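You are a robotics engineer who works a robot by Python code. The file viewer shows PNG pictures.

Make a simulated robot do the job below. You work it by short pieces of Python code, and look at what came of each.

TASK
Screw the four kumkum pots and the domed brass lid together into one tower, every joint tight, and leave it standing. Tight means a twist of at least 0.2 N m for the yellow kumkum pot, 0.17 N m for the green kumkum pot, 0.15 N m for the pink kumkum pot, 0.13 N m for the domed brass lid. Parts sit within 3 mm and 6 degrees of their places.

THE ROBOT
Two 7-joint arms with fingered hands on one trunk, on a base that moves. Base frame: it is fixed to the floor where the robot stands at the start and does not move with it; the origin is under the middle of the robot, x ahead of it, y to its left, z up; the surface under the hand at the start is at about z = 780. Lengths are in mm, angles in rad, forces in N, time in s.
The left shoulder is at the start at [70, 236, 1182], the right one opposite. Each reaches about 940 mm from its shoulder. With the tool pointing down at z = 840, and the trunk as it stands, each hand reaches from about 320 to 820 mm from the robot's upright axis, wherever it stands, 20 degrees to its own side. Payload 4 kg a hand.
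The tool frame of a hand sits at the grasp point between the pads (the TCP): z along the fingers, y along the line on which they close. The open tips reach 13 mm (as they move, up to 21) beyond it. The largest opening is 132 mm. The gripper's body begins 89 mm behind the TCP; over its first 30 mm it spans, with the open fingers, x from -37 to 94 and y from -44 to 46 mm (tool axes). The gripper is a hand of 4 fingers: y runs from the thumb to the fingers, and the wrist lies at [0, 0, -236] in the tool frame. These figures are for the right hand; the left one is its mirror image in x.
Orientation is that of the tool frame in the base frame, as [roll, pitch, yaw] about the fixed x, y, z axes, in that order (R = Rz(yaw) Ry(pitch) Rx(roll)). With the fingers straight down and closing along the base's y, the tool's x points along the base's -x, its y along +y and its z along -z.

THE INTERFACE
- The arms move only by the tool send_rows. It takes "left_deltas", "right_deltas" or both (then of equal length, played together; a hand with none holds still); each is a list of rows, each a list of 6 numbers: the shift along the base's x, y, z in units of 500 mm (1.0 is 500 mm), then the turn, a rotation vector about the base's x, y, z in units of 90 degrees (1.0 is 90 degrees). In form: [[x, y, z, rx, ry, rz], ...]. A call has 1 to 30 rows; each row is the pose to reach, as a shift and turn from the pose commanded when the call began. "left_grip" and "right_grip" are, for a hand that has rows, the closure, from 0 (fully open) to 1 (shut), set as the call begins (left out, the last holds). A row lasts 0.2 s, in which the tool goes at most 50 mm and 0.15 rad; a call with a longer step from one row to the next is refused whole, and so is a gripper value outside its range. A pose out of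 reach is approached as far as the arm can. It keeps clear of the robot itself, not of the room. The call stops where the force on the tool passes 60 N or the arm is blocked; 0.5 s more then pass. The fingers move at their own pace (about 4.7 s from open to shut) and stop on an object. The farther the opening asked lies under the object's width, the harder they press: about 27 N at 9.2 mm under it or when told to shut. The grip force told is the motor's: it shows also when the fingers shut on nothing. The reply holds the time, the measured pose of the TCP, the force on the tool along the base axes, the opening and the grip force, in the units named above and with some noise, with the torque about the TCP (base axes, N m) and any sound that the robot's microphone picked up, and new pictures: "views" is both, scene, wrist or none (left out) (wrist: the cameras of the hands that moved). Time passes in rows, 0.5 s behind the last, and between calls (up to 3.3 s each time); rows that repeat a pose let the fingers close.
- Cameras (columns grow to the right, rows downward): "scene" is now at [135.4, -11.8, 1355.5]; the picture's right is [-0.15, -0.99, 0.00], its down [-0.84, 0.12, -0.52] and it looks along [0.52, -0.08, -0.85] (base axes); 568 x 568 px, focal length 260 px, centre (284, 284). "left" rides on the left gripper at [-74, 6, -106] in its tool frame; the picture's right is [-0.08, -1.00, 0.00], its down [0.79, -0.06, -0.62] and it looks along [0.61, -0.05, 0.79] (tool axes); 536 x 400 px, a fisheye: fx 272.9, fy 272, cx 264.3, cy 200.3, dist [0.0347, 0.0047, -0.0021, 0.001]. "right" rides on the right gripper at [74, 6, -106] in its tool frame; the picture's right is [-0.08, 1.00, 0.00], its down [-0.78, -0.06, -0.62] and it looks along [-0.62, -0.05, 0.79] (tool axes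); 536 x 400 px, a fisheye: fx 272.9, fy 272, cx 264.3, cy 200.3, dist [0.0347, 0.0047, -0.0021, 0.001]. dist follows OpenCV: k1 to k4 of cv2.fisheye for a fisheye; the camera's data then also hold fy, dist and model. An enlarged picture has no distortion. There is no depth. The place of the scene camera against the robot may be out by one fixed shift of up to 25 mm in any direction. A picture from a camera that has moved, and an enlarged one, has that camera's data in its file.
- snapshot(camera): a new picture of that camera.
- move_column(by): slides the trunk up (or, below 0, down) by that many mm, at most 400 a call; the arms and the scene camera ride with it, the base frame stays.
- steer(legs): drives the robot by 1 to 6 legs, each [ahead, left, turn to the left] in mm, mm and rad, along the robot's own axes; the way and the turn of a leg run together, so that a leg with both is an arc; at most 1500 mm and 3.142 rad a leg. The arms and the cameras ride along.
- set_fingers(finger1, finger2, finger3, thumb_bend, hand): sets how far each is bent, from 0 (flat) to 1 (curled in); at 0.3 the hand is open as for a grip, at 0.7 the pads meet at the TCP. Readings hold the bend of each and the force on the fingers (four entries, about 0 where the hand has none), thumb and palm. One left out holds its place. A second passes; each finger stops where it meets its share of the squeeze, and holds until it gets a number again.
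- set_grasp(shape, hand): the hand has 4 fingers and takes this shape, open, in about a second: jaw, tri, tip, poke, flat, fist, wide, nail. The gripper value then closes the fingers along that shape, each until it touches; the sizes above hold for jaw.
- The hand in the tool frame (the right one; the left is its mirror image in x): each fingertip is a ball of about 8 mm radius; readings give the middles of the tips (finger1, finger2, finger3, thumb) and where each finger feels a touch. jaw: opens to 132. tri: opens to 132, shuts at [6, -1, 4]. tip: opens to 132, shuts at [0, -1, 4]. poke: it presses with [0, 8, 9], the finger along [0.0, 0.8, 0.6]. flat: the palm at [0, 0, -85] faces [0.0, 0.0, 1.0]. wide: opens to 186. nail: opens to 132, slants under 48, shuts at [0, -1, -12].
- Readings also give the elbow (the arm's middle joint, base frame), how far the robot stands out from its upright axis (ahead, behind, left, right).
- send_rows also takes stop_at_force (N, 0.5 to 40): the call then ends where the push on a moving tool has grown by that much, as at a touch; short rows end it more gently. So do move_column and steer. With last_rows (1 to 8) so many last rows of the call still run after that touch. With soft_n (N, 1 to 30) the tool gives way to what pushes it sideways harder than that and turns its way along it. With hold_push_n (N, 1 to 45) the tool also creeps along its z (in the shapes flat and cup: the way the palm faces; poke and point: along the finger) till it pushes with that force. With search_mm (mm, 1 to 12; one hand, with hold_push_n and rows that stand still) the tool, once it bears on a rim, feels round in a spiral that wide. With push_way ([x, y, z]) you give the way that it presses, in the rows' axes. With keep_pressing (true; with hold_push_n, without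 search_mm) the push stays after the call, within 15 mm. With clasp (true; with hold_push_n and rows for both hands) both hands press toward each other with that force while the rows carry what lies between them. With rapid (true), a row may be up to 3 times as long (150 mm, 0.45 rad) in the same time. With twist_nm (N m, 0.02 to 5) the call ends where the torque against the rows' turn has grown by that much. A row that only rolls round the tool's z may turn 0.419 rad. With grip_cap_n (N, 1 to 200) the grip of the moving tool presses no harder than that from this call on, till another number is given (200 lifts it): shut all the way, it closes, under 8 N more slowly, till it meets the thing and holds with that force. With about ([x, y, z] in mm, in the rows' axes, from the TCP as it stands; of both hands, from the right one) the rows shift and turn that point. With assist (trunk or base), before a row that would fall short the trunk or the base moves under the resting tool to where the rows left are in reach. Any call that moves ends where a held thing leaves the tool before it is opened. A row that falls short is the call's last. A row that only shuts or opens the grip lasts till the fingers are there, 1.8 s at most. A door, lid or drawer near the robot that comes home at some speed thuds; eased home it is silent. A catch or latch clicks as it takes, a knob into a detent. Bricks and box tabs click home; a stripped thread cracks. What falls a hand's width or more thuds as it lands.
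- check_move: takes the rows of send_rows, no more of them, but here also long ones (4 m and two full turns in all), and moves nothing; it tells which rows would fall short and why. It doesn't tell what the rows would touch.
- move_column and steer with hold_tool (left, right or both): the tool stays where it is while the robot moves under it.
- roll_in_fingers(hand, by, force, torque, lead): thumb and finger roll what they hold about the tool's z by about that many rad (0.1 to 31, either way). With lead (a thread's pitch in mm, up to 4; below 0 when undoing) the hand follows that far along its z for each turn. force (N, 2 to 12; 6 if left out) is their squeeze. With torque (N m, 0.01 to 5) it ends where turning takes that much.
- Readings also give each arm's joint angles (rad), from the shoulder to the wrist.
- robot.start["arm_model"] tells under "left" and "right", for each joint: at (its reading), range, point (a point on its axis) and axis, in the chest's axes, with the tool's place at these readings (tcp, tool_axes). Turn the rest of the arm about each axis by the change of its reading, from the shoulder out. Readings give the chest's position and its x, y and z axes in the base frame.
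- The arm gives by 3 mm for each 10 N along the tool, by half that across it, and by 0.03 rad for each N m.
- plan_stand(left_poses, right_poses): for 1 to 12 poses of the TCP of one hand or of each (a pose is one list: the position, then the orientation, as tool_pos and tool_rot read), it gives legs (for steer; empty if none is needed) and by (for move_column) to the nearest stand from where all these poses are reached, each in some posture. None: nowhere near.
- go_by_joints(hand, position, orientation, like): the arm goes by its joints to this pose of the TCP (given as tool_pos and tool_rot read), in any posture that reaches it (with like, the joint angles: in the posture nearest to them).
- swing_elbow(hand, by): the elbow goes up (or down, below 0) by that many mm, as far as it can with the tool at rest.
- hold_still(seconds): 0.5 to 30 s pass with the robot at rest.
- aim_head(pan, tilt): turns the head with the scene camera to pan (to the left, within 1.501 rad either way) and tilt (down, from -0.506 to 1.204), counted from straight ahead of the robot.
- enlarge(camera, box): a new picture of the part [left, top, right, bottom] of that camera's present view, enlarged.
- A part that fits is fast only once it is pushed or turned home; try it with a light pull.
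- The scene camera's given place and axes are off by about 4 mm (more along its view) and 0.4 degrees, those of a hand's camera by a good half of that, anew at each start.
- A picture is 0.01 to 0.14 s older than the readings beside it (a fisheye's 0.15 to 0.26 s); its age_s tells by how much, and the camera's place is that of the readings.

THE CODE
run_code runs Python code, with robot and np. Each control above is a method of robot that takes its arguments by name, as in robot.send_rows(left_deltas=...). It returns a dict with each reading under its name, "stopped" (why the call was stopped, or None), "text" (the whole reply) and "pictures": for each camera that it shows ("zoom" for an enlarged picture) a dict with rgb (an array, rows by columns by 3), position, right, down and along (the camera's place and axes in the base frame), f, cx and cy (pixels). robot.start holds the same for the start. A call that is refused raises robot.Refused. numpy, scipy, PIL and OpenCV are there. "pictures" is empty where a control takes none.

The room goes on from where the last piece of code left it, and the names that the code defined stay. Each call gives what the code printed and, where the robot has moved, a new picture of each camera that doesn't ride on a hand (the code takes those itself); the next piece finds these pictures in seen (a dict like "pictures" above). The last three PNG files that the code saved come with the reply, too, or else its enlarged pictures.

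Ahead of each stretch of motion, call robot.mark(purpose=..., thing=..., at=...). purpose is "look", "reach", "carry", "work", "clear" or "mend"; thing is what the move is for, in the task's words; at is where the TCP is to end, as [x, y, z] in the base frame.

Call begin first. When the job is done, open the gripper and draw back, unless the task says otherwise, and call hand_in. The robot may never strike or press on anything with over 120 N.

Request:
begin()

```text
The code runs in /workdir/runs/start0.
t: 0.0
left_tool_pos: [459.5, 242.6, 1078.9]
left_tool_rot: [-3.141, -0.001, -3.141]
left_wrist_force: [-0.3, -0.7, -0.2]
left_moment: [0.01, 0.0, -0.02]
left_finger_gap: 131.7
left_gripper_force: 0.0
left_shape: jaw
left_bend: [0.3, 0.3, 0.3, 0.3]
left_finger forces: [0.0, 0.1, 0.0, 0.0, 0.1, 0.0]
left_fingertips: [[-22.9, 74.1, 5.0], [-0.1, 73.8, 4.9], [23.6, 74.3, 5.2], [-0.6, -76.5, 4.3]]
left_joint angles: [2.47, 0.75, -2.08, 1.993, -1.461, 0.627, -2.03]
left_elbow: [252.3, 453.2, 1386.5]
right_tool_pos: [430.8, -222.0, 1074.6]
right_tool_rot: [-3.14, -0.001, 3.141]
right_wrist_force: [-0.2, -0.2, 0.0]
right_moment: [0.03, 0.02, 0.02]
right_finger_gap: 131.8
right_gripper_force: 0.0
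right_shape: jaw
right_bend: [0.3, 0.3, 0.3, 0.3]
right_finger forces: [0.0, 0.0, 0.0, 0.0, 0.1, 0.0]
right_fingertips: [[23.3, 74.1, 4.9], [-0.4, 74.2, 4.7], [-23.3, 73.6, 5.5], [-0.6, -75.3, 3.9]]
right_joint angles: [-0.361, 2.552, 0.688, 2.145, -1.033, 0.749, 1.319]
right_elbow: [198.4, -413.4, 1452.2]
trunk travel left (down, up): [-661.0, 279.0]
robot x, y, heading: [-1.1, 0.3, 0.002]
stands out: [560.0, 288.0, 531.0, 493.0]
chest position: [3.6, 0.4, 1182.2]
chest axes: [[1.0, 0.0, -0.0029], [0.0, 1.0, -0.0002], [0.0029, 0.0002, 1.0]]
head pan, tilt: [-0.147, 1.018]
at 0 s; pictures: scene
```

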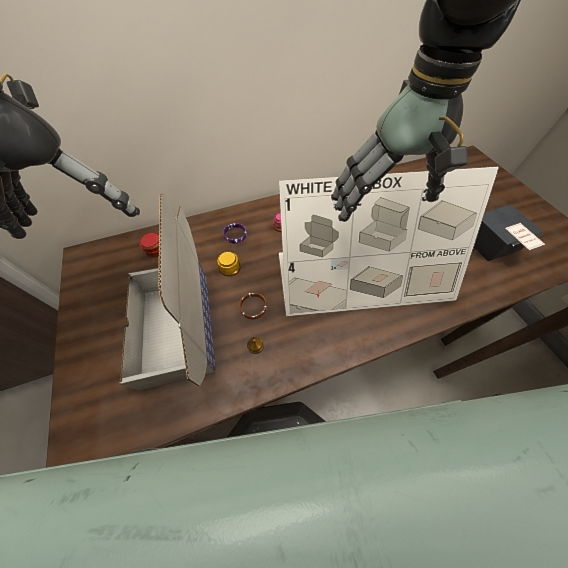

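```python
import json
print(robot.start.keys())
print(robot.start['arm_model'])
from PIL import Image
def save(p,name):
    Image.fromarray(np.asarray(p['rgb']).astype(np.uint8)).save(name)
r=robot.enlarge(camera='scene',box=[110,170,330,390]); save(r['pictures']['zoom'],'a.png')
print({k:v for k,v in r['pictures']['zoom'].items() if k!='rgb'}, r['pictures']['zoom']['rgb'].shape)
l=robot.snapshot(camera='left'); save(l['pictures']['left'],'l.png')
rr=robot.snapshot(camera='right'); save(rr['pictures']['right'],'r.png')
print({k:v for k,v in l['pictures']['left'].items() if k!='rgb'})
print({k:v for k,v in rr['pictures']['right'].items() if k!='rgb'})
```

```text
dict_keys(['stopped', 'text', 't', 'left_tool_pos', 'left_tool_rot', 'left_wrist_force', 'left_moment', 'left_finger_gap', 'left_gripper_force', 'left_shape', 'left_bend', 'left_finger forces', 'left_fingertips', 'left_joint angles', 'left_elbow', 'right_tool_pos', 'right_tool_rot', 'right_wrist_force', 'right_moment', 'right_finger_gap', 'right_gripper_force', 'right_shape', 'right_bend', 'right_finger forces', 'right_fingertips', 'right_joint angles', 'right_elbow', 'trunk travel left (down, up)', 'robot x, y, heading', 'stands out', 'chest position', 'chest axes', 'head pan, tilt', 'pictures', 'arm_model'])
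{'left': {'at': [2.46929, 0.75014, -2.08043, 1.99386, -1.46119, 0.62727, -2.03052], 'range': [[-1.15192, 2.96706], [-0.40143, 2.56563], [-2.56563, 2.56563], [0.03491, 2.51327], [-1.46608, 1.46608], [-2.00713, 2.00713], [-3.00197, 3.00197]], 'point': [[66.6, 162.1, 0.5], [66.6, 235.3, 0.5], [113.9, 306.4, 60.3], [247.9, 452.1, 205.0], [410.4, 221.8, 199.4], [452.0, 242.2, 136.0], [452.3, 242.2, 81.0]], 'axis': [[0.0, -1.0, -0.0002], [-0.7842, -0.0001, 0.6205], [-0.4539, -0.6817, -0.5738], [0.4782, 0.357, -0.8024], [-0.7226, -0.3593, -0.5905], [-0.4438, 0.8961, -0.0021], [-0.0048, -0.0001, 1.0]], 'slides': [False, False, False, False, False, False, False], 'tcp': [453.1, 242.2, -100.3], 'tool_axes': [[-1.0, -0.0001, -0.0048], [-0.0001, 1.0, 0.0001], [0.0048, 0.0001, -1.0]]}, 'right': {'at': [-0.36111, 2.55132, 0.68714, 2.14501, -1.03254, 0.74944, 1.31982], 'range': [[-1.15192, 2.96706], [-0.40143, 2.56563], [-2.56563, 2.56563], [0.03491, 2.51327], [-1.46608, 1.46608], [-2.00713, 2.00713], [-3.00197, 3.00197]], 'point': [[66.6, -162.4, 0.4], [66.6, -235.7, 0.4], [97.0, -293.7, 81.5], [194.4, -412.5, 272.5], [371.6, -209.5, 189.7], [423.8, -222.8, 132.6], [424.1, -222.9, 77.6]], 'axis': [[0.0, -1.0, -0.0002], [-0.9365, -0.0001, 0.3506], [0.2913, -0.5567, 0.778], [-0.4433, 0.6421, 0.6254], [0.705, -0.1811, 0.6857], [0.248, 0.9687, 0.0009], [0.0061, -0.0007, -1.0]], 'slides': [False, False, False, False, False, False, False], 'tcp': [425.2, -223.0, -103.7], 'tool_axes': [[-1.0, -0.0004, -0.0061], [-0.0004, 1.0, -0.0007], [0.0061, -0.0007, -1.0]]}}
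{'position': array([ 135.4,  -11.8, 1355.5]), 'right': array([-1.456e-01, -9.893e-01,  6.000e-04]), 'down': array([-0.8429,  0.1238, -0.5236]), 'along': array([ 0.5179, -0.0767, -0.852 ]), 'f': 671.4, 'cx': 449.2, 'cy': 294.3, 'age_s': 0.028} (568, 568, 3)
{'position': array([ 533.6,  249. , 1184. ]), 'right': array([ 7.71e-02, -9.97e-01, -8.00e-04]), 'down': array([-0.7836, -0.0611,  0.6183]), 'along': array([-0.6165, -0.047 , -0.786 ]), 'f': 272.9, 'cx': 264.3, 'cy': 200.3, 'fy': 272.0, 'dist': array([ 0.0347,  0.0047, -0.0021,  0.001 ]), 'model': 'fisheye', 'age_s': 0.203}
{'position': array([ 357.9, -217.5, 1181.1]), 'right': array([ 0.0778,  0.9969, -0.002 ]), 'down': array([ 0.7838, -0.0599,  0.618 ]), 'along': array([ 0.616 , -0.0497, -0.7861]), 'f': 272.9, 'cx': 264.3, 'cy': 200.3, 'fy': 272.0, 'dist': array([ 0.0347,  0.0047, -0.0021,  0.001 ]), 'model': 'fisheye', 'age_s': 0.201}
at 0 s; pictures: a.png, l.png, r.png
```

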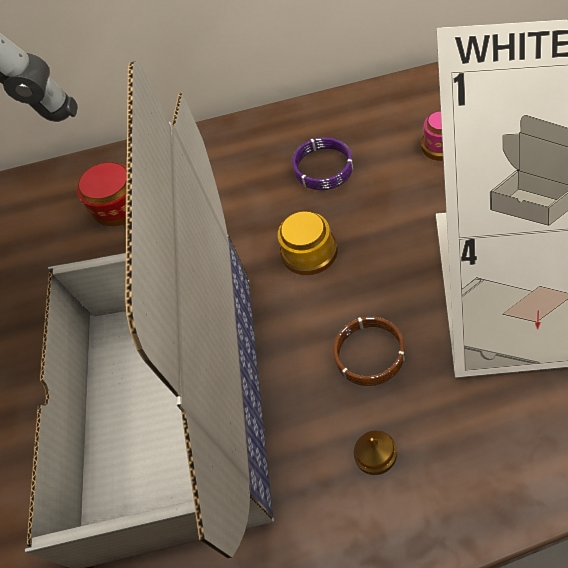

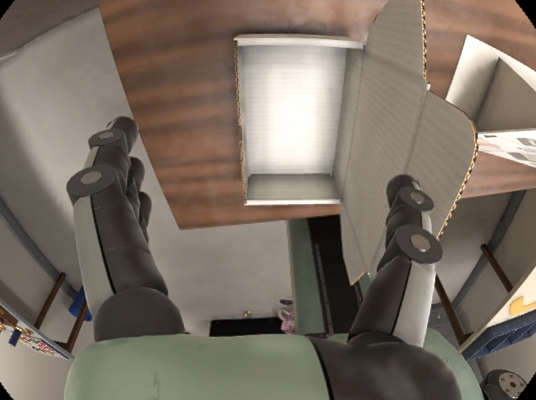

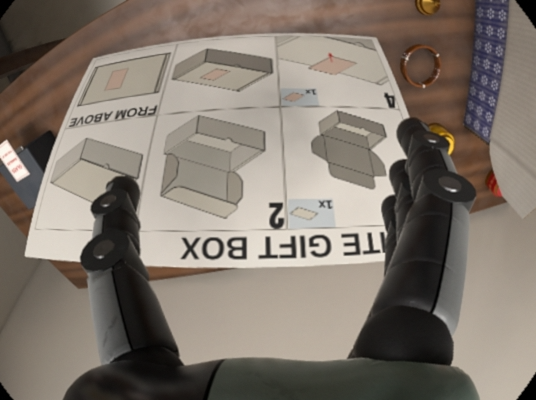

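```python
import cv2
from scipy.spatial.transform import Rotation as Rot
def ray(p,u,v):
    if p.get('model')=='fisheye':
        K=np.array([[p['f'],0,p['cx']],[0,p['fy'],p['cy']],[0,0,1.]])
        xy=cv2.fisheye.undistortPoints(np.array([[[u,v]]],float),K,np.array(p['dist'],float))[0,0]
    else: xy=[(u-p['cx'])/p['f'],(v-p['cy'])/p['f']]
    d=np.array(p['right'])*xy[0]+np.array(p['down'])*xy[1]+np.array(p['along'])
    return d/np.linalg.norm(d)
def onz(p,u,v,z):
    d=ray(p,u,v);o=np.array(p['position']);return o+d*(z-o[2])/d[2]
def proj(p,X):
    X=np.atleast_2d(X)-np.array(p['position'])
    c=np.stack([X@np.array(p['right']),X@np.array(p['down']),X@np.array(p['along'])],1)
    if p.get('model')=='fisheye':
        r=np.hypot(c[:,0],c[:,1]);th=np.arctan2(r,c[:,2]);k=p['dist']
        td=th*(1+k[0]*th**2+k[1]*th**4+k[2]*th**6+k[3]*th**8)
        return np.stack([p['cx']+p['f']*td*c[:,0]/r,p['cy']+p['fy']*td*c[:,1]/r],1)
    return np.stack([p['cx']+p['f']*c[:,0]/c[:,2],p['cy']+p['f']*c[:,1]/c[:,2]],1)
def zoom(cam,cx,cy,h):
    return robot.enlarge(camera=cam,box=[int(cx-h),int(cy-h),int(cx+h),int(cy+h)])['pictures']['zoom']
def tile(ps,name,n=2):
    ims=[np.asarray(p['rgb'] if isinstance(p,dict) else p).astype(np.uint8) for p in ps]
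    H=max(i.shape[0] for i in ims);W=max(i.shape[1] for i in ims)
    ims=[np.pad(i,((0,H-i.shape[0]),(0,W-i.shape[1]),(0,0))) for i in ims]
    while len(ims)%n: ims.append(np.zeros_like(ims[0]))
    Image.fromarray(np.vstack([np.hstack(ims[i:i+n]) for i in range(0,len(ims),n)])).save(name)
S0=robot.start['pictures']['scene']
Z0={k:zoom('scene',*c,24) for k,c in dict(red=(152,244),yellow=(229,264),pink=(278,222),lid=(255,345)).items()}
tile(list(Z0.values()),'a.png')
for k,c in dict(red=(152,248),yellow=(229,267),pink=(281,225),lid=(255,346),b1=(253,306),b2=(235,234),c1=(287,315),c2=(457,300),c3=(280,254),t1=(63,248),t2=(473,147),t3=(50,460),t4=(568,294),t5=(230,415),bx1=(124,389),bx2=(215,371),bx3=(205,280)).items(): print(k,onz(S0,*c,780).round())
save(robot.enlarge(camera='scene',box=[260,100,568,408])['pictures']['zoom'],'b.png')
```

```text
red [658. 289. 780.]
yellow [560.  76. 780.]
pink [693. -85. 780.]
lid [332.  25. 780.]
b1 [433.  21. 780.]
b2 [677.  54. 780.]
c1 [397. -58. 780.]
c2 [ 376. -485.  780.]
c3 [584. -67. 780.]
t1 [695. 539. 780.]
t2 [ 991. -872.  780.]
t3 [173. 416. 780.]
t4 [ 351. -773.  780.]
t5 [199.  87. 780.]
bx1 [280. 303. 780.]
bx2 [289. 115. 780.]
bx3 [527. 139. 780.]
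at 0 s; pictures: a.png, b.png
```

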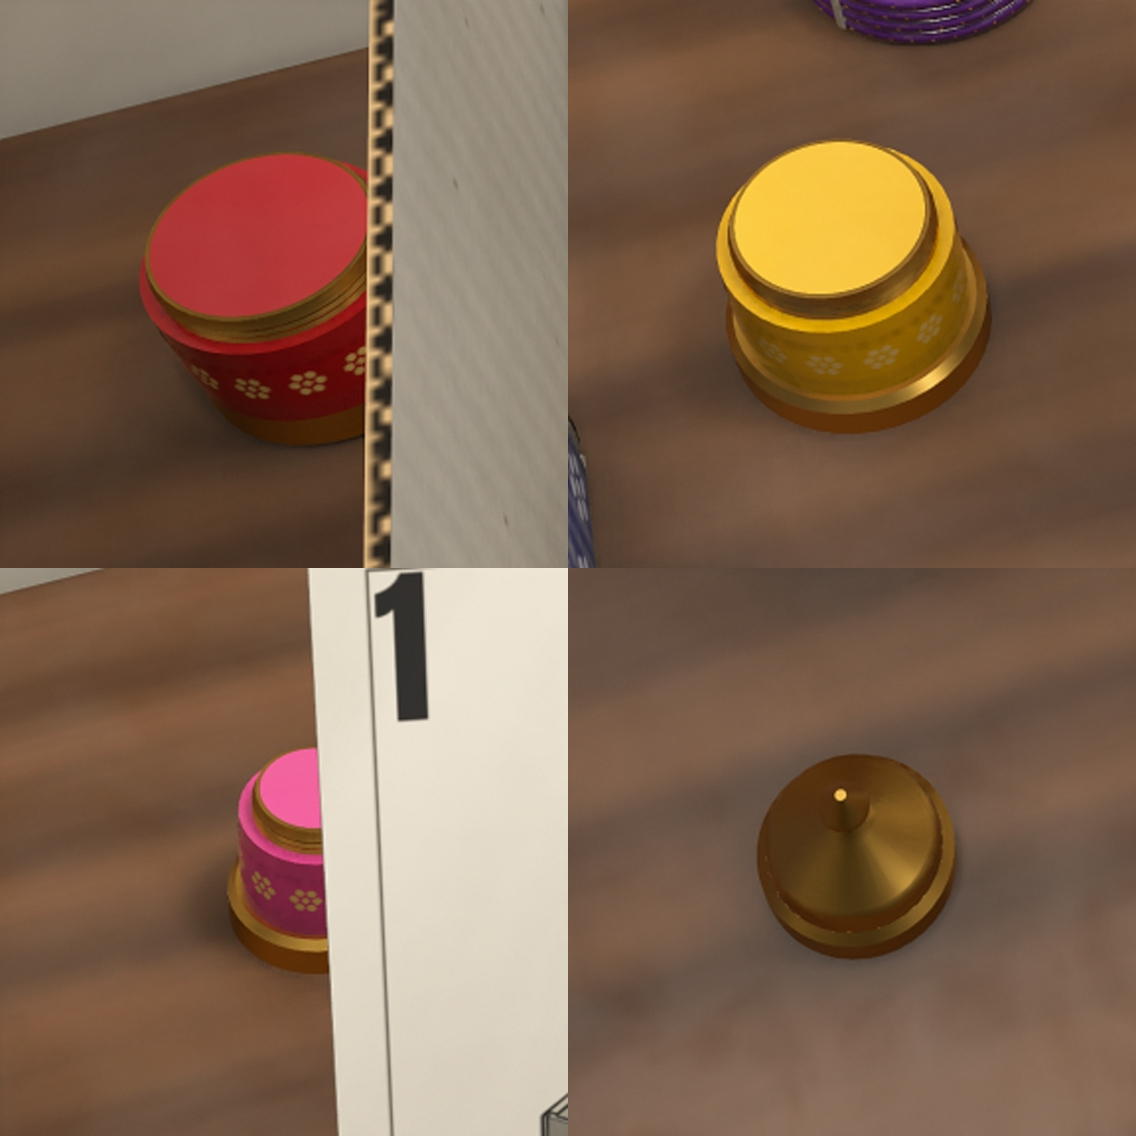

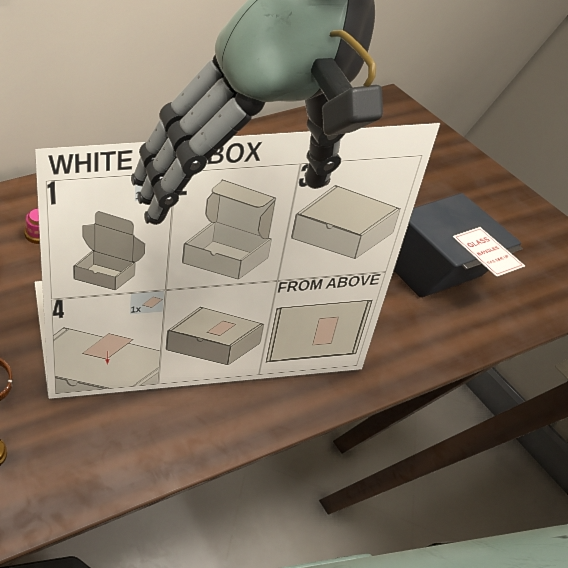

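```python
a=robot.enlarge(camera='right',box=[376,0,536,230])['pictures']['zoom']
b=robot.enlarge(camera='right',box=[440,110,536,230])['pictures']['zoom']
c=robot.enlarge(camera='left',box=[336,0,536,200])['pictures']['zoom']
d=robot.enlarge(camera='right',box=[0,150,260,330])['pictures']['zoom']
tile([a,b,c,d],'a.png')
R0=rr['pictures']['right'];L0=l['pictures']['left']
Ra,Rb,Lc=a,b,c
```

```text
at 0 s; pictures: a.png
```

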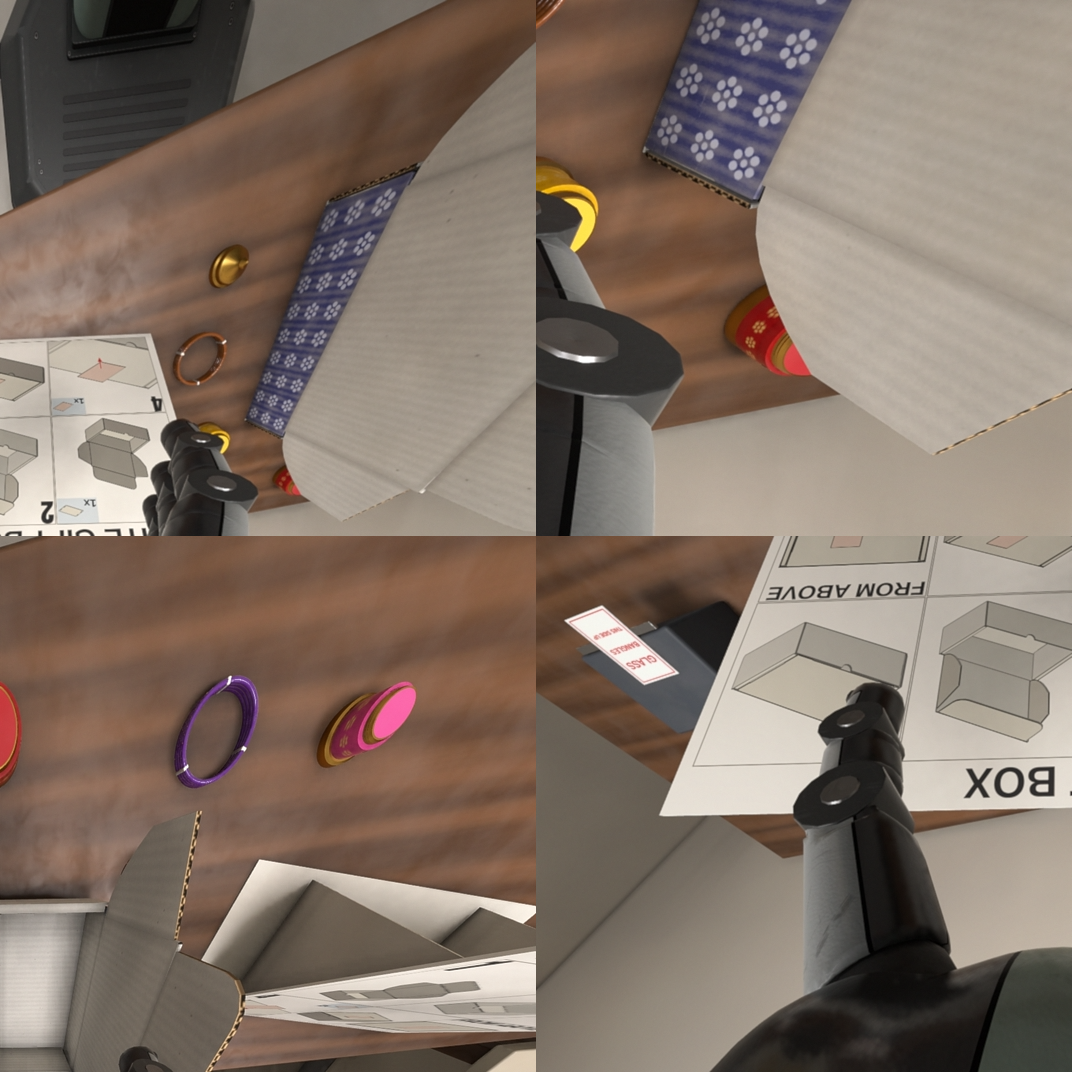

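```python
ps=[]
for box in ([416,0,536,120],[300,0,536,236],[200,0,420,150],[0,0,300,200]):
    ps.append(robot.enlarge(camera='left',box=box)['pictures']['zoom'])
    print({k:v for k,v in ps[-1].items() if k!='rgb'})
tile(ps,'a.png')
Lz=ps
```

```text
{'position': array([ 533.6,  249. , 1184. ]), 'right': array([ 7.71e-02, -9.97e-01, -8.00e-04]), 'down': array([-0.7836, -0.0611,  0.6183]), 'along': array([-0.6165, -0.047 , -0.786 ]), 'f': 296.3, 'cx': -99.6, 'cy': 635.2, 'age_s': 0.203}
{'position': array([ 533.6,  249. , 1184. ]), 'right': array([ 7.71e-02, -9.97e-01, -8.00e-04]), 'down': array([-0.7836, -0.0611,  0.6183]), 'along': array([-0.6165, -0.047 , -0.786 ]), 'f': 229.5, 'cx': 43.5, 'cy': 492.1, 'age_s': 0.203}
{'position': array([ 533.6,  249. , 1184. ]), 'right': array([ 7.71e-02, -9.97e-01, -8.00e-04]), 'down': array([-0.7836, -0.0611,  0.6183]), 'along': array([-0.6165, -0.047 , -0.786 ]), 'f': 502.9, 'cx': 144.6, 'cy': 567.6, 'age_s': 0.203}
{'position': array([ 533.6,  249. , 1184. ]), 'right': array([ 7.71e-02, -9.97e-01, -8.00e-04]), 'down': array([-0.7836, -0.0611,  0.6183]), 'along': array([-0.6165, -0.047 , -0.786 ]), 'f': 232.8, 'cx': 499.1, 'cy': 499.1, 'age_s': 0.203}
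at 0 s; pictures: a.png
```

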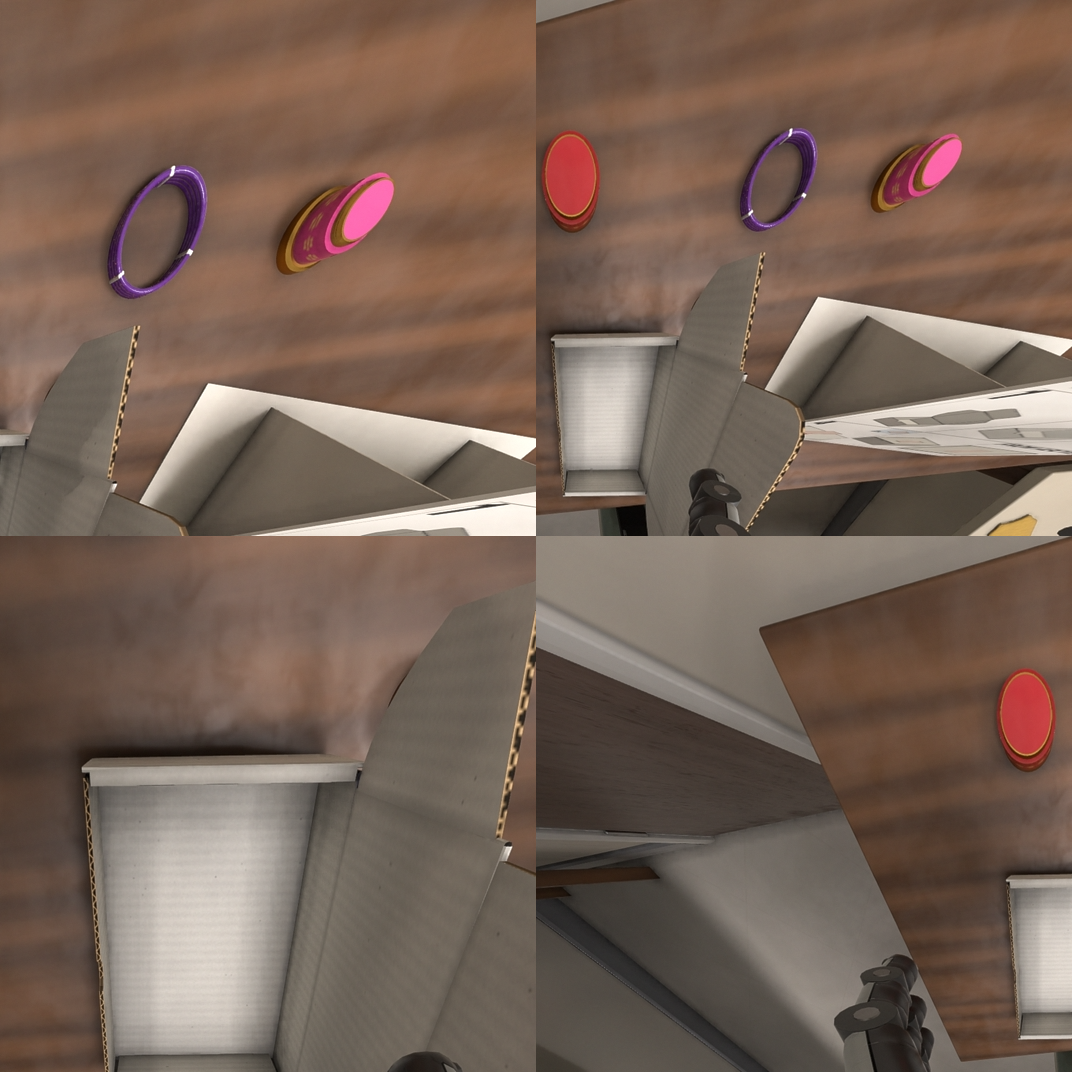

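```python
P=onz(Lz[2],395,154,780);print(P, proj(L0,P), proj(S0,P), proj(R0,P))
u,v=proj(L0,P)[0]
a=robot.enlarge(camera='left',box=[int(u-25),0,int(u+25),50])['pictures']['zoom']
u,v=proj(S0,P)[0]
b=zoom('scene',u,v,40)
tile([a,b],'a.png')
def tri(obs):
    A=np.zeros((3,3));b=np.zeros(3)
    for p,u,v in obs:
        d=ray(p,u,v);M=np.eye(3)-np.outer(d,d);A+=M;b+=M@np.array(p['position'])
    X=np.linalg.solve(A,b)
    err=[np.linalg.norm(np.cross(X-np.array(p['position']),ray(p,u,v))) for p,u,v in obs]
    return X.round(1),np.round(err,1)
print('pink top',tri([(Lz[0],367,209),(Z0['pink'],309,790-568)]))
print('red top',tri([(Lz[1],570-536,175),(Z0['red'],262,236)]))
print('box corner',tri([(Lz[0],137,326),(S0,110+181*220/568,170+94*220/568),(Rb,937-536,453)]))
print('card foot',tri([(Lz[0],208,384),(S0,110+437*220/568,170+214*220/568)]))
```

```text
[554.29911208  95.13576577 780.        ] [[374.84476152  18.26784727]] [[221.81735344 269.6682097 ]] [[445.20963929 138.3143964 ]]
pink top (array([670.5, -78.1, 830.6]), array([4.4, 4.4]))
red top (array([630.4, 265.3, 841.6]), array([0.2, 0.2]))
box corner (array([576.2, 136.4, 979.4]), array([5. , 4.8, 4.7]))
card foot (array([574.1, -61.7, 793.4]), array([3.7, 3.7]))
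at 0 s; pictures: a.png
```

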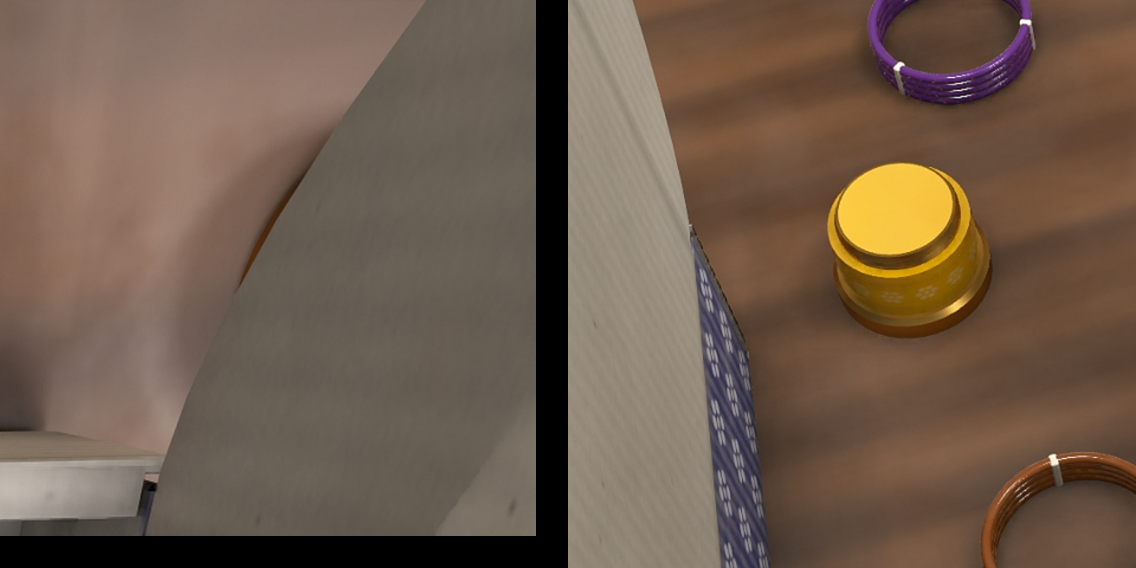

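```python
def topdown(p,z=780,xr=(0,1100),yr=(-1000,600),s=2.0):
    xs=np.arange(xr[1],xr[0],-s);ys=np.arange(yr[1],yr[0],-s)
    X,Y=np.meshgrid(xs,ys,indexing='ij')
    P=np.stack([X.ravel(),Y.ravel(),np.full(X.size,z)],1)
    uv=proj(p,P); front=((P-p['position'])@p['along'])>0
    uv[~front]=-10
    im=cv2.remap(np.asarray(p['rgb']).astype(np.uint8),uv[:,0].reshape(X.shape).astype(np.float32),uv[:,1].reshape(X.shape).astype(np.float32),cv2.INTER_LINEAR)
    for x in range(int(np.ceil(xr[0]/100))*100,int(xr[1])+1,100):
        r=int((xr[1]-x)/s); cv2.line(im,(0,r),(im.shape[1],r),(0,120,255),1); cv2.putText(im,str(x),(2,r-2),0,0.4,(255,255,0))
    for y in range(int(np.ceil(yr[0]/100))*100,int(yr[1])+1,100):
        c=int((yr[1]-y)/s); cv2.line(im,(c,0),(c,im.shape[0]),(0,120,255),1); cv2.putText(im,str(y),(c+2,12),0,0.4,(255,255,0))
    return im
Lw=robot.enlarge(camera='left',box=[268,0,536,400])['pictures']['zoom']
Lw2=robot.enlarge(camera='left',box=[0,0,536,400])['pictures']['zoom']
Rw=robot.enlarge(camera='right',box=[0,0,536,400])['pictures']['zoom']
Rw2=robot.enlarge(camera='right',box=[0,0,200,200])['pictures']['zoom']
tile([Lw,Lw2,Rw,Rw2],'b.png')
tile([topdown(S0),topdown(Lz[1]),topdown(Lw),topdown(Rw)],'a.png')
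```

```text
at 0 s; pictures: b.png, a.png
```

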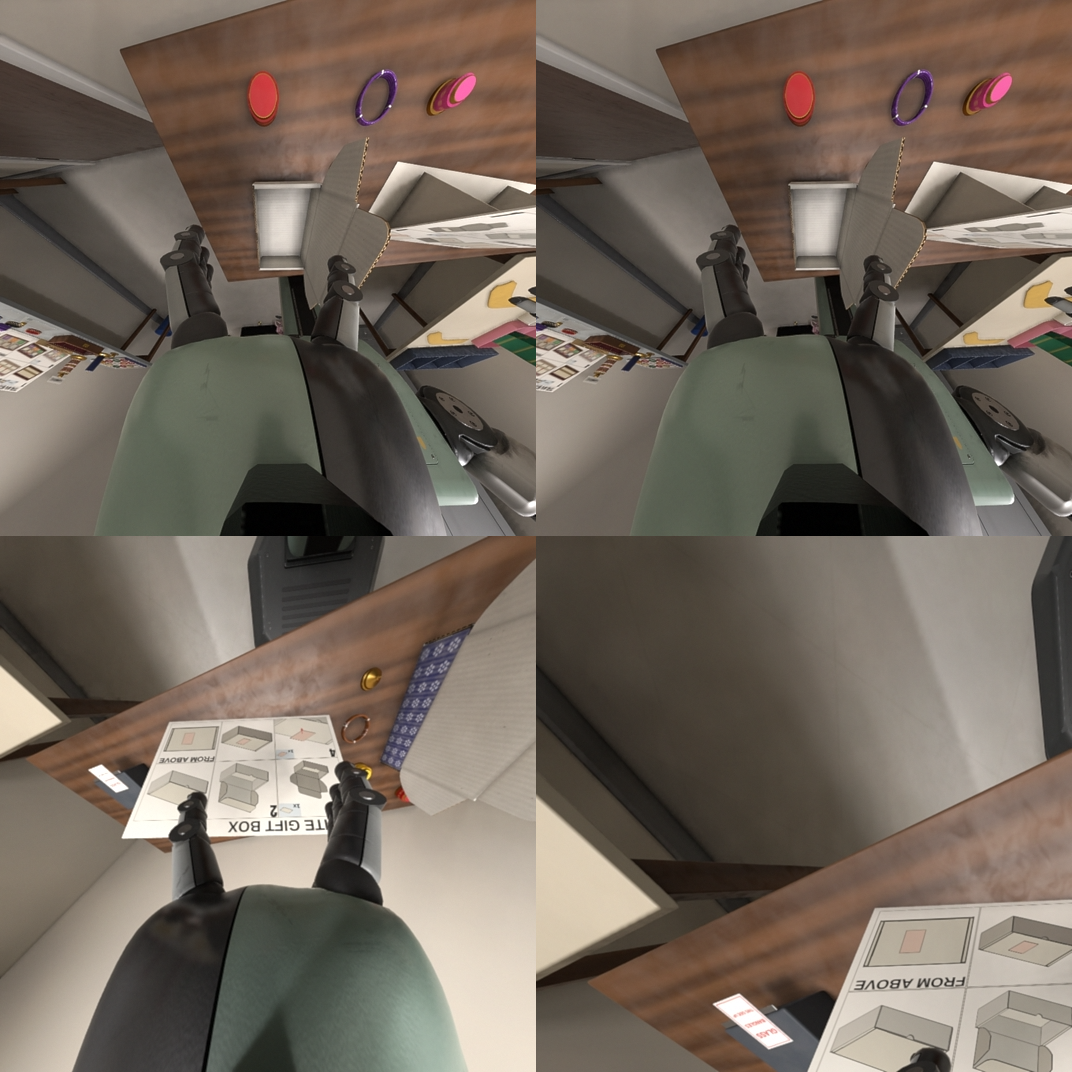

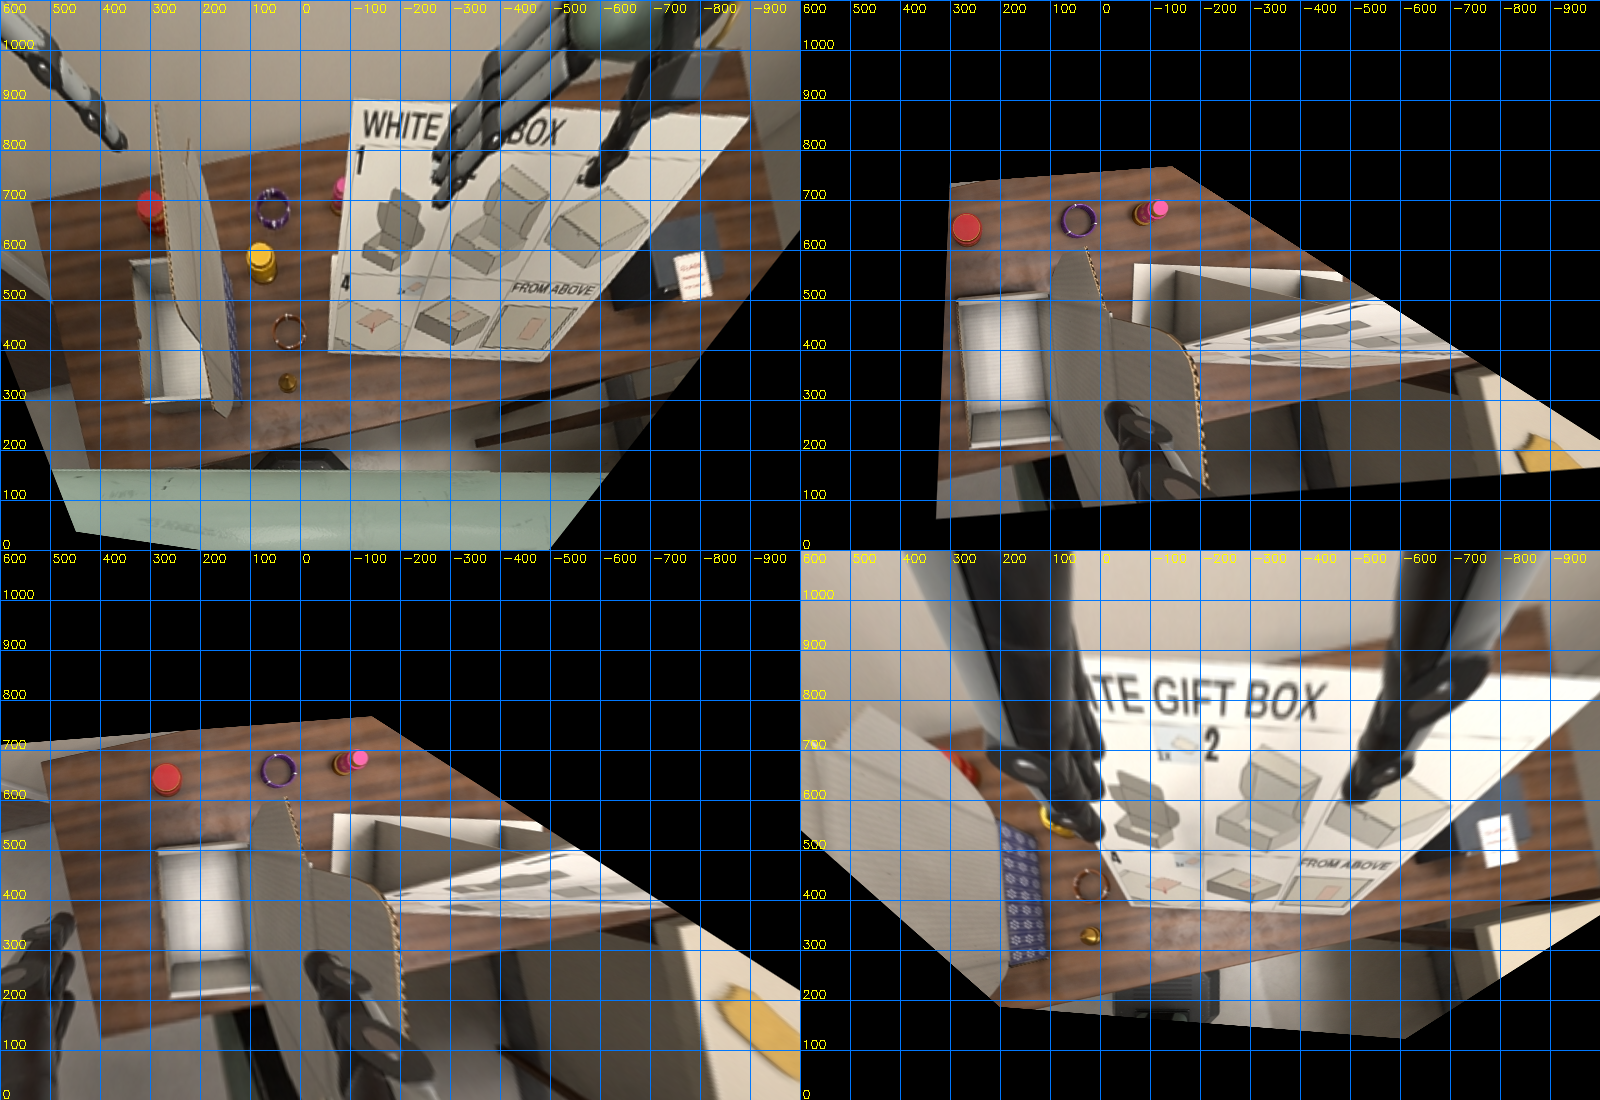

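```python
def grid(p,step=50):
    im=np.asarray(p['rgb']).astype(np.uint8).copy()
    for x in range(0,im.shape[1],step):
        cv2.line(im,(x,0),(x,6),(0,255,0),1)
    return im
Sa=robot.enlarge(camera='scene',box=[110,180,250,320])['pictures']['zoom']
Sb=robot.enlarge(camera='scene',box=[110,270,300,460])['pictures']['zoom']
Sc=robot.enlarge(camera='scene',box=[240,165,400,325])['pictures']['zoom']
Sd=robot.enlarge(camera='scene',box=[370,140,540,310])['pictures']['zoom']
tile([Sa,Sb,Sc,Sd],'a.png')
Rc=robot.enlarge(camera='right',box=[0,30,200,290])['pictures']['zoom']
Ld=robot.enlarge(camera='left',box=[170,20,440,290])['pictures']['zoom']
tile([Ra,Rc,Lz[1],Ld],'b.png')
```

```text
at 0 s; pictures: a.png, b.png
```

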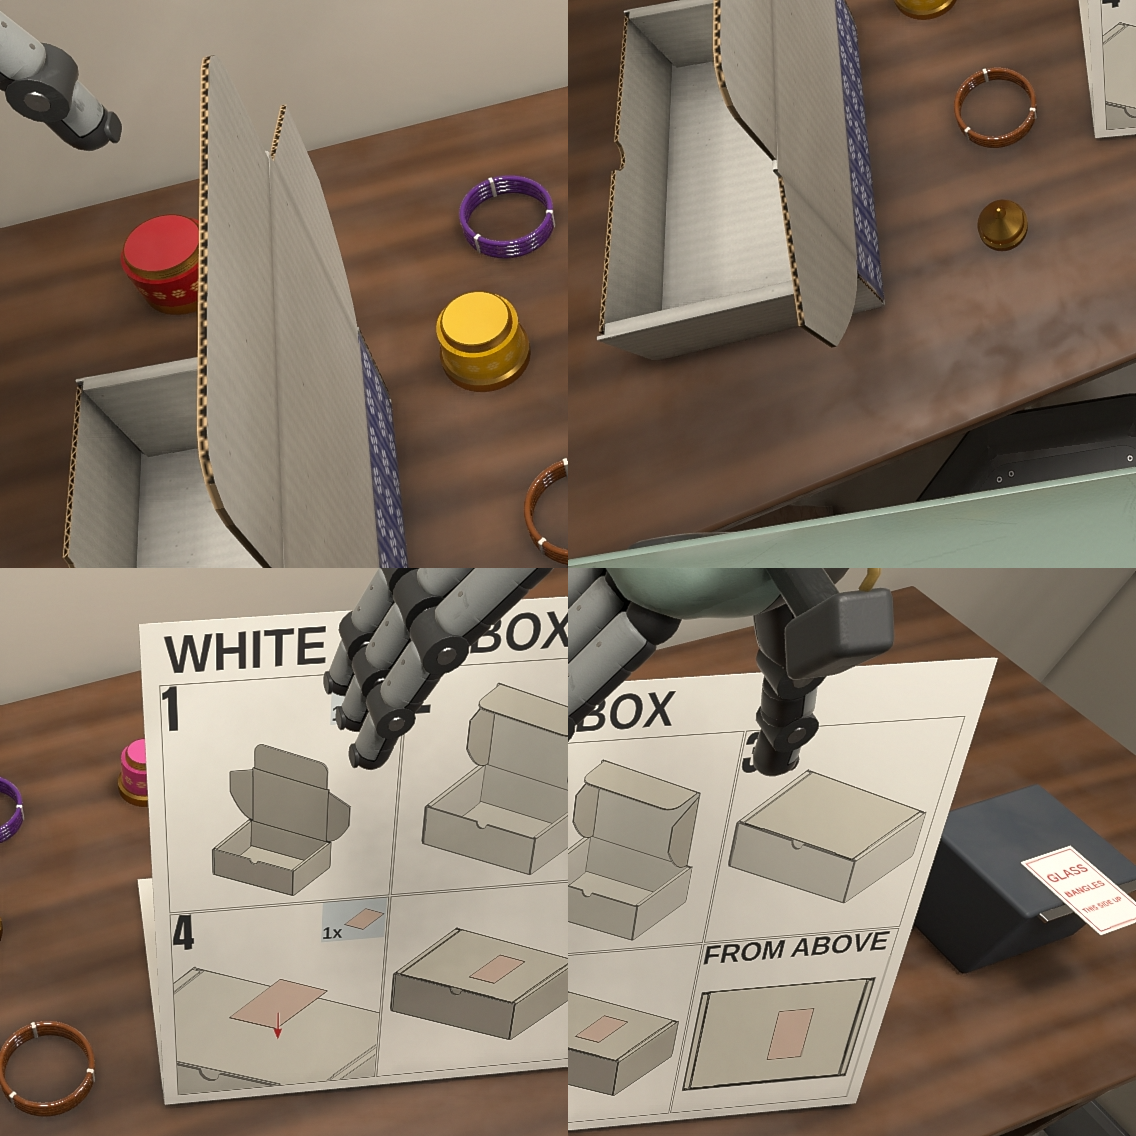

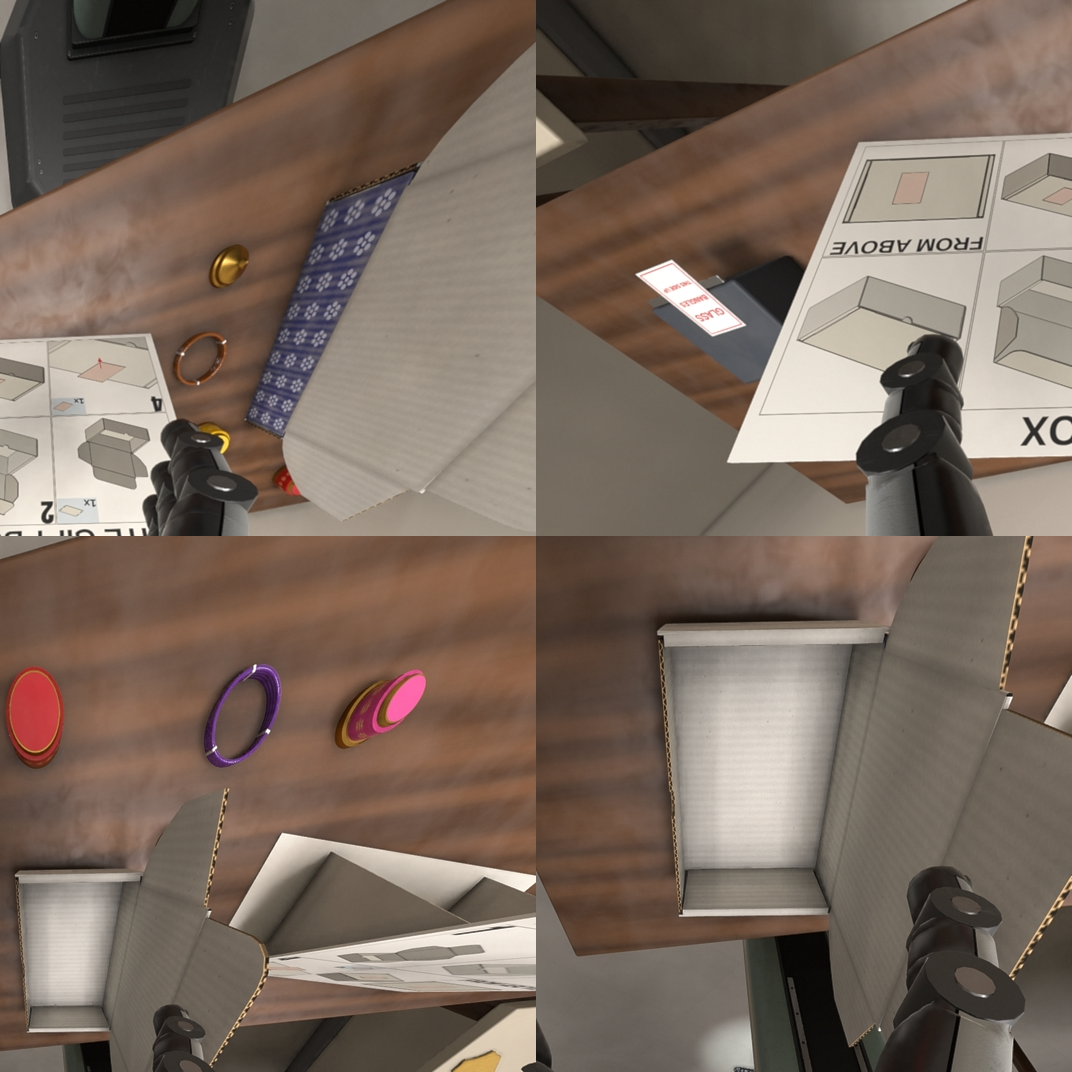

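```python
from scipy.optimize import least_squares
L1=Lz[1]
F={
'flapfar':[('s',Sa,284,105),('l',L1,227,252),('r',Ra,343,521)],
'lidcorner':[('s',Sa,272,155),('l',Ld,1009-536,699-536),('r',Ra,423,490)],
'boxFL':[('s',Sa,77,381),('l',Ld,658-536,633-536)],
'boxNL':[('s',Sb,598-568,338),('l',Ld,679-536,915-536)],
'flapnear':[('s',Sb,802-568,325),('l',Ld,851-536,1046-536)],
'boxNRbot':[('s',Sb,885-568,303),('r',Ra,328,201)],
'tie1':[('s',Sa,491,179),('l',L1,255,665-536)],
'tie2':[('s',Sa,551,212),('l',L1,268,732-536)],
'tie3':[('s',Sa,476,236),('l',L1,215,749-536)],
'foot':[('s',Sc,138,880-568),('l',L1,282,833-536)],
'cardBL':[('s',Sc,165,1104-568),('r',Ra,150,334)],
'cardBR':[('s',Sd,856-568,1103-568),('r',Rc,859-536,142)],
'cardTR':[('s',Sd,997-568,658-568),('r',Rc,727-536,463)],
'lidtip':[('s',Z0['lid'],840-568,795-568),('r',Ra,247,262)],
'redtop':[('s',Z0['red'],262,236),('l',L1,35,711-536)],
'pinktop':[('s',Z0['pink'],309,789-568),('l',Lz[0],367,209)],
'btie1':[('s',Sb,986-568,69),('r',Ra,197,384)],
'btie2':[('s',Sb,1034-568,110),('r',Ra,182,352)],
'btie3':[('s',Sb,967-568,129),('r',Ra,226,341)],
'label1':[('s',Sd,1071-568,846-568),('r',Rc,716-536,336)],
'label2':[('s',Sd,1021-568,861-568),('r',Rc,747-536,326)],
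}
def adj(p,d):
    q=dict(p);Rm=Rot.from_rotvec(d[3:6]).as_matrix()
    q['position']=np.array(p['position'])+d[:3]
    for k in('right','down','along'): q[k]=Rm@np.array(p[k])
    return q
names=list(F)
X0=np.array([tri([(p,u,v) for c,p,u,v in F[k]])[0] for k in names])
def res(x):
    D={'s':x[:6],'l':x[6:12],'r':x[12:18]};X=x[18:].reshape(-1,3);o=[]
    for k,P in zip(names,X):
        for c,p,u,v in F[k]:
            o+=list((proj(adj(p,D[c]),P)[0]-[u,v])/1.2)
    o+=list(x[:3]/15)+list(x[3:6]/0.006)+list(x[6:9]/2)+list(x[9:12]/0.004)+list(x[12:15]/2)+list(x[15:18]/0.004)
    return np.array(o)
sol=least_squares(res,np.r_[np.zeros(18),X0.ravel()],loss='soft_l1')
np.set_printoptions(suppress=True,precision=4,linewidth=150)
print(sol.x[:18].reshape(3,6),sol.cost)
LM=dict(zip(names,sol.x[18:].reshape(-1,3)))
for k in names: print(k,LM[k].round(1))
dS=sol.x[:6].copy()
S0c=adj(S0,dS)
print('card TL',onz(adj(Sc,dS),139,623-568,LM['cardTR'][2]))
for k,c in dict(t1=(63,248),t2=(473,147),t3=(50,460),t4=(568,294),t5=(230,415)).items(): print(k,onz(S0c,*c,780).round())
# tuck flap top
for uv in [(207,56),(200,400),(215,505)]:
    d=ray(adj(Sa,dS),*uv);o=adj(Sa,dS)['position']
    print([ (onz(adj(Sa,dS),*uv,z).round(), proj(L1,onz(adj(Sa,dS),*uv,z)).round()) for z in (1020,1035,1050)])
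```

```text
[[-1.3043 -4.8835 -7.9714 -0.0041  0.0032  0.0021]
 [ 1.8097 -0.4977  3.7583 -0.0003 -0.0003  0.0015]
 [-1.7542  0.5896 -2.8676 -0.0015  0.0004  0.0005]] 6.57193975266385
flapfar [575.2 132.7 974.7]
lidcorner [ 508.1  125.1 1004.1]
boxFL [506.3 280.5 856.5]
boxNL [266.2 258.  857. ]
flapnear [226.8 100.1 976. ]
boxNRbot [282.7 104.6 778.8]
tie1 [690.5  54.8 794.6]
tie2 [652.3  14.5 795.4]
tie3 [635.7  66.5 797.6]
foot [576.  -69.5 783.1]
cardBL [387.7 -62.3 780.2]
cardBR [ 369.5 -481.9  783. ]
cardTR [ 514.3 -480.6 1047.4]
lidtip [327.1  17.  813.6]
redtop [639.8 266.3 817.6]
pinktop [674.6 -86.7 820.2]
btie1 [455.9  18.4 791.5]
btie2 [412.3 -16.7 792.6]
btie3 [402.6  37.  794.8]
label1 [ 535.3 -711.   846.2]
label2 [ 519.9 -651.9  854.5]
card TL [ 531.0486  -67.0609 1047.3757]
t1 [679. 522. 780.]
t2 [ 979. -867.  780.]
t3 [168. 402. 780.]
t4 [ 347. -772.  780.]
t5 [195.  78. 780.]
[(array([ 559.,  152., 1020.]), array([[237., 267.]])), (array([ 540.,  144., 1035.]), array([[248., 316.]])), (array([ 520.,  136., 1050.]), array([[259., 365.]]))]
[(array([ 367.,  136., 1020.]), array([[141., 527.]])), (array([ 357.,  129., 1035.]), array([[149., 545.]])), (array([ 346.,  122., 1050.]), array([[157., 565.]]))]
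[(array([ 322.,  126., 1020.]), array([[136., 554.]])), (array([ 314.,  119., 1035.]), array([[143., 570.]])), (array([ 305.,  113., 1050.]), array([[151., 587.]]))]
at 0 s; pictures: none, as the robot has not moved
```

```python
def crop(p,x0,y0,w,k):
    q=dict(p);im=np.asarray(p['rgb']).astype(np.uint8)[y0:y0+w,x0:x0+w]
    q['rgb']=cv2.resize(im,None,fx=k,fy=k,interpolation=cv2.INTER_CUBIC)
    q['f']=p['f']*k;q['cx']=(p['cx']-x0)*k;q['cy']=(p['cy']-y0)*k
    return q
Cy=crop(Z0['yellow'],130,125,320,3);Cr=crop(Z0['red'],110,140,320,3);Cp=crop(Z0['pink'],140,140,320,3)
save(Cy,'a.png');save(Cr,'b.png');save(Cp,'c.png')
```

```text
at 0 s; pictures: a.png, b.png, c.png
```

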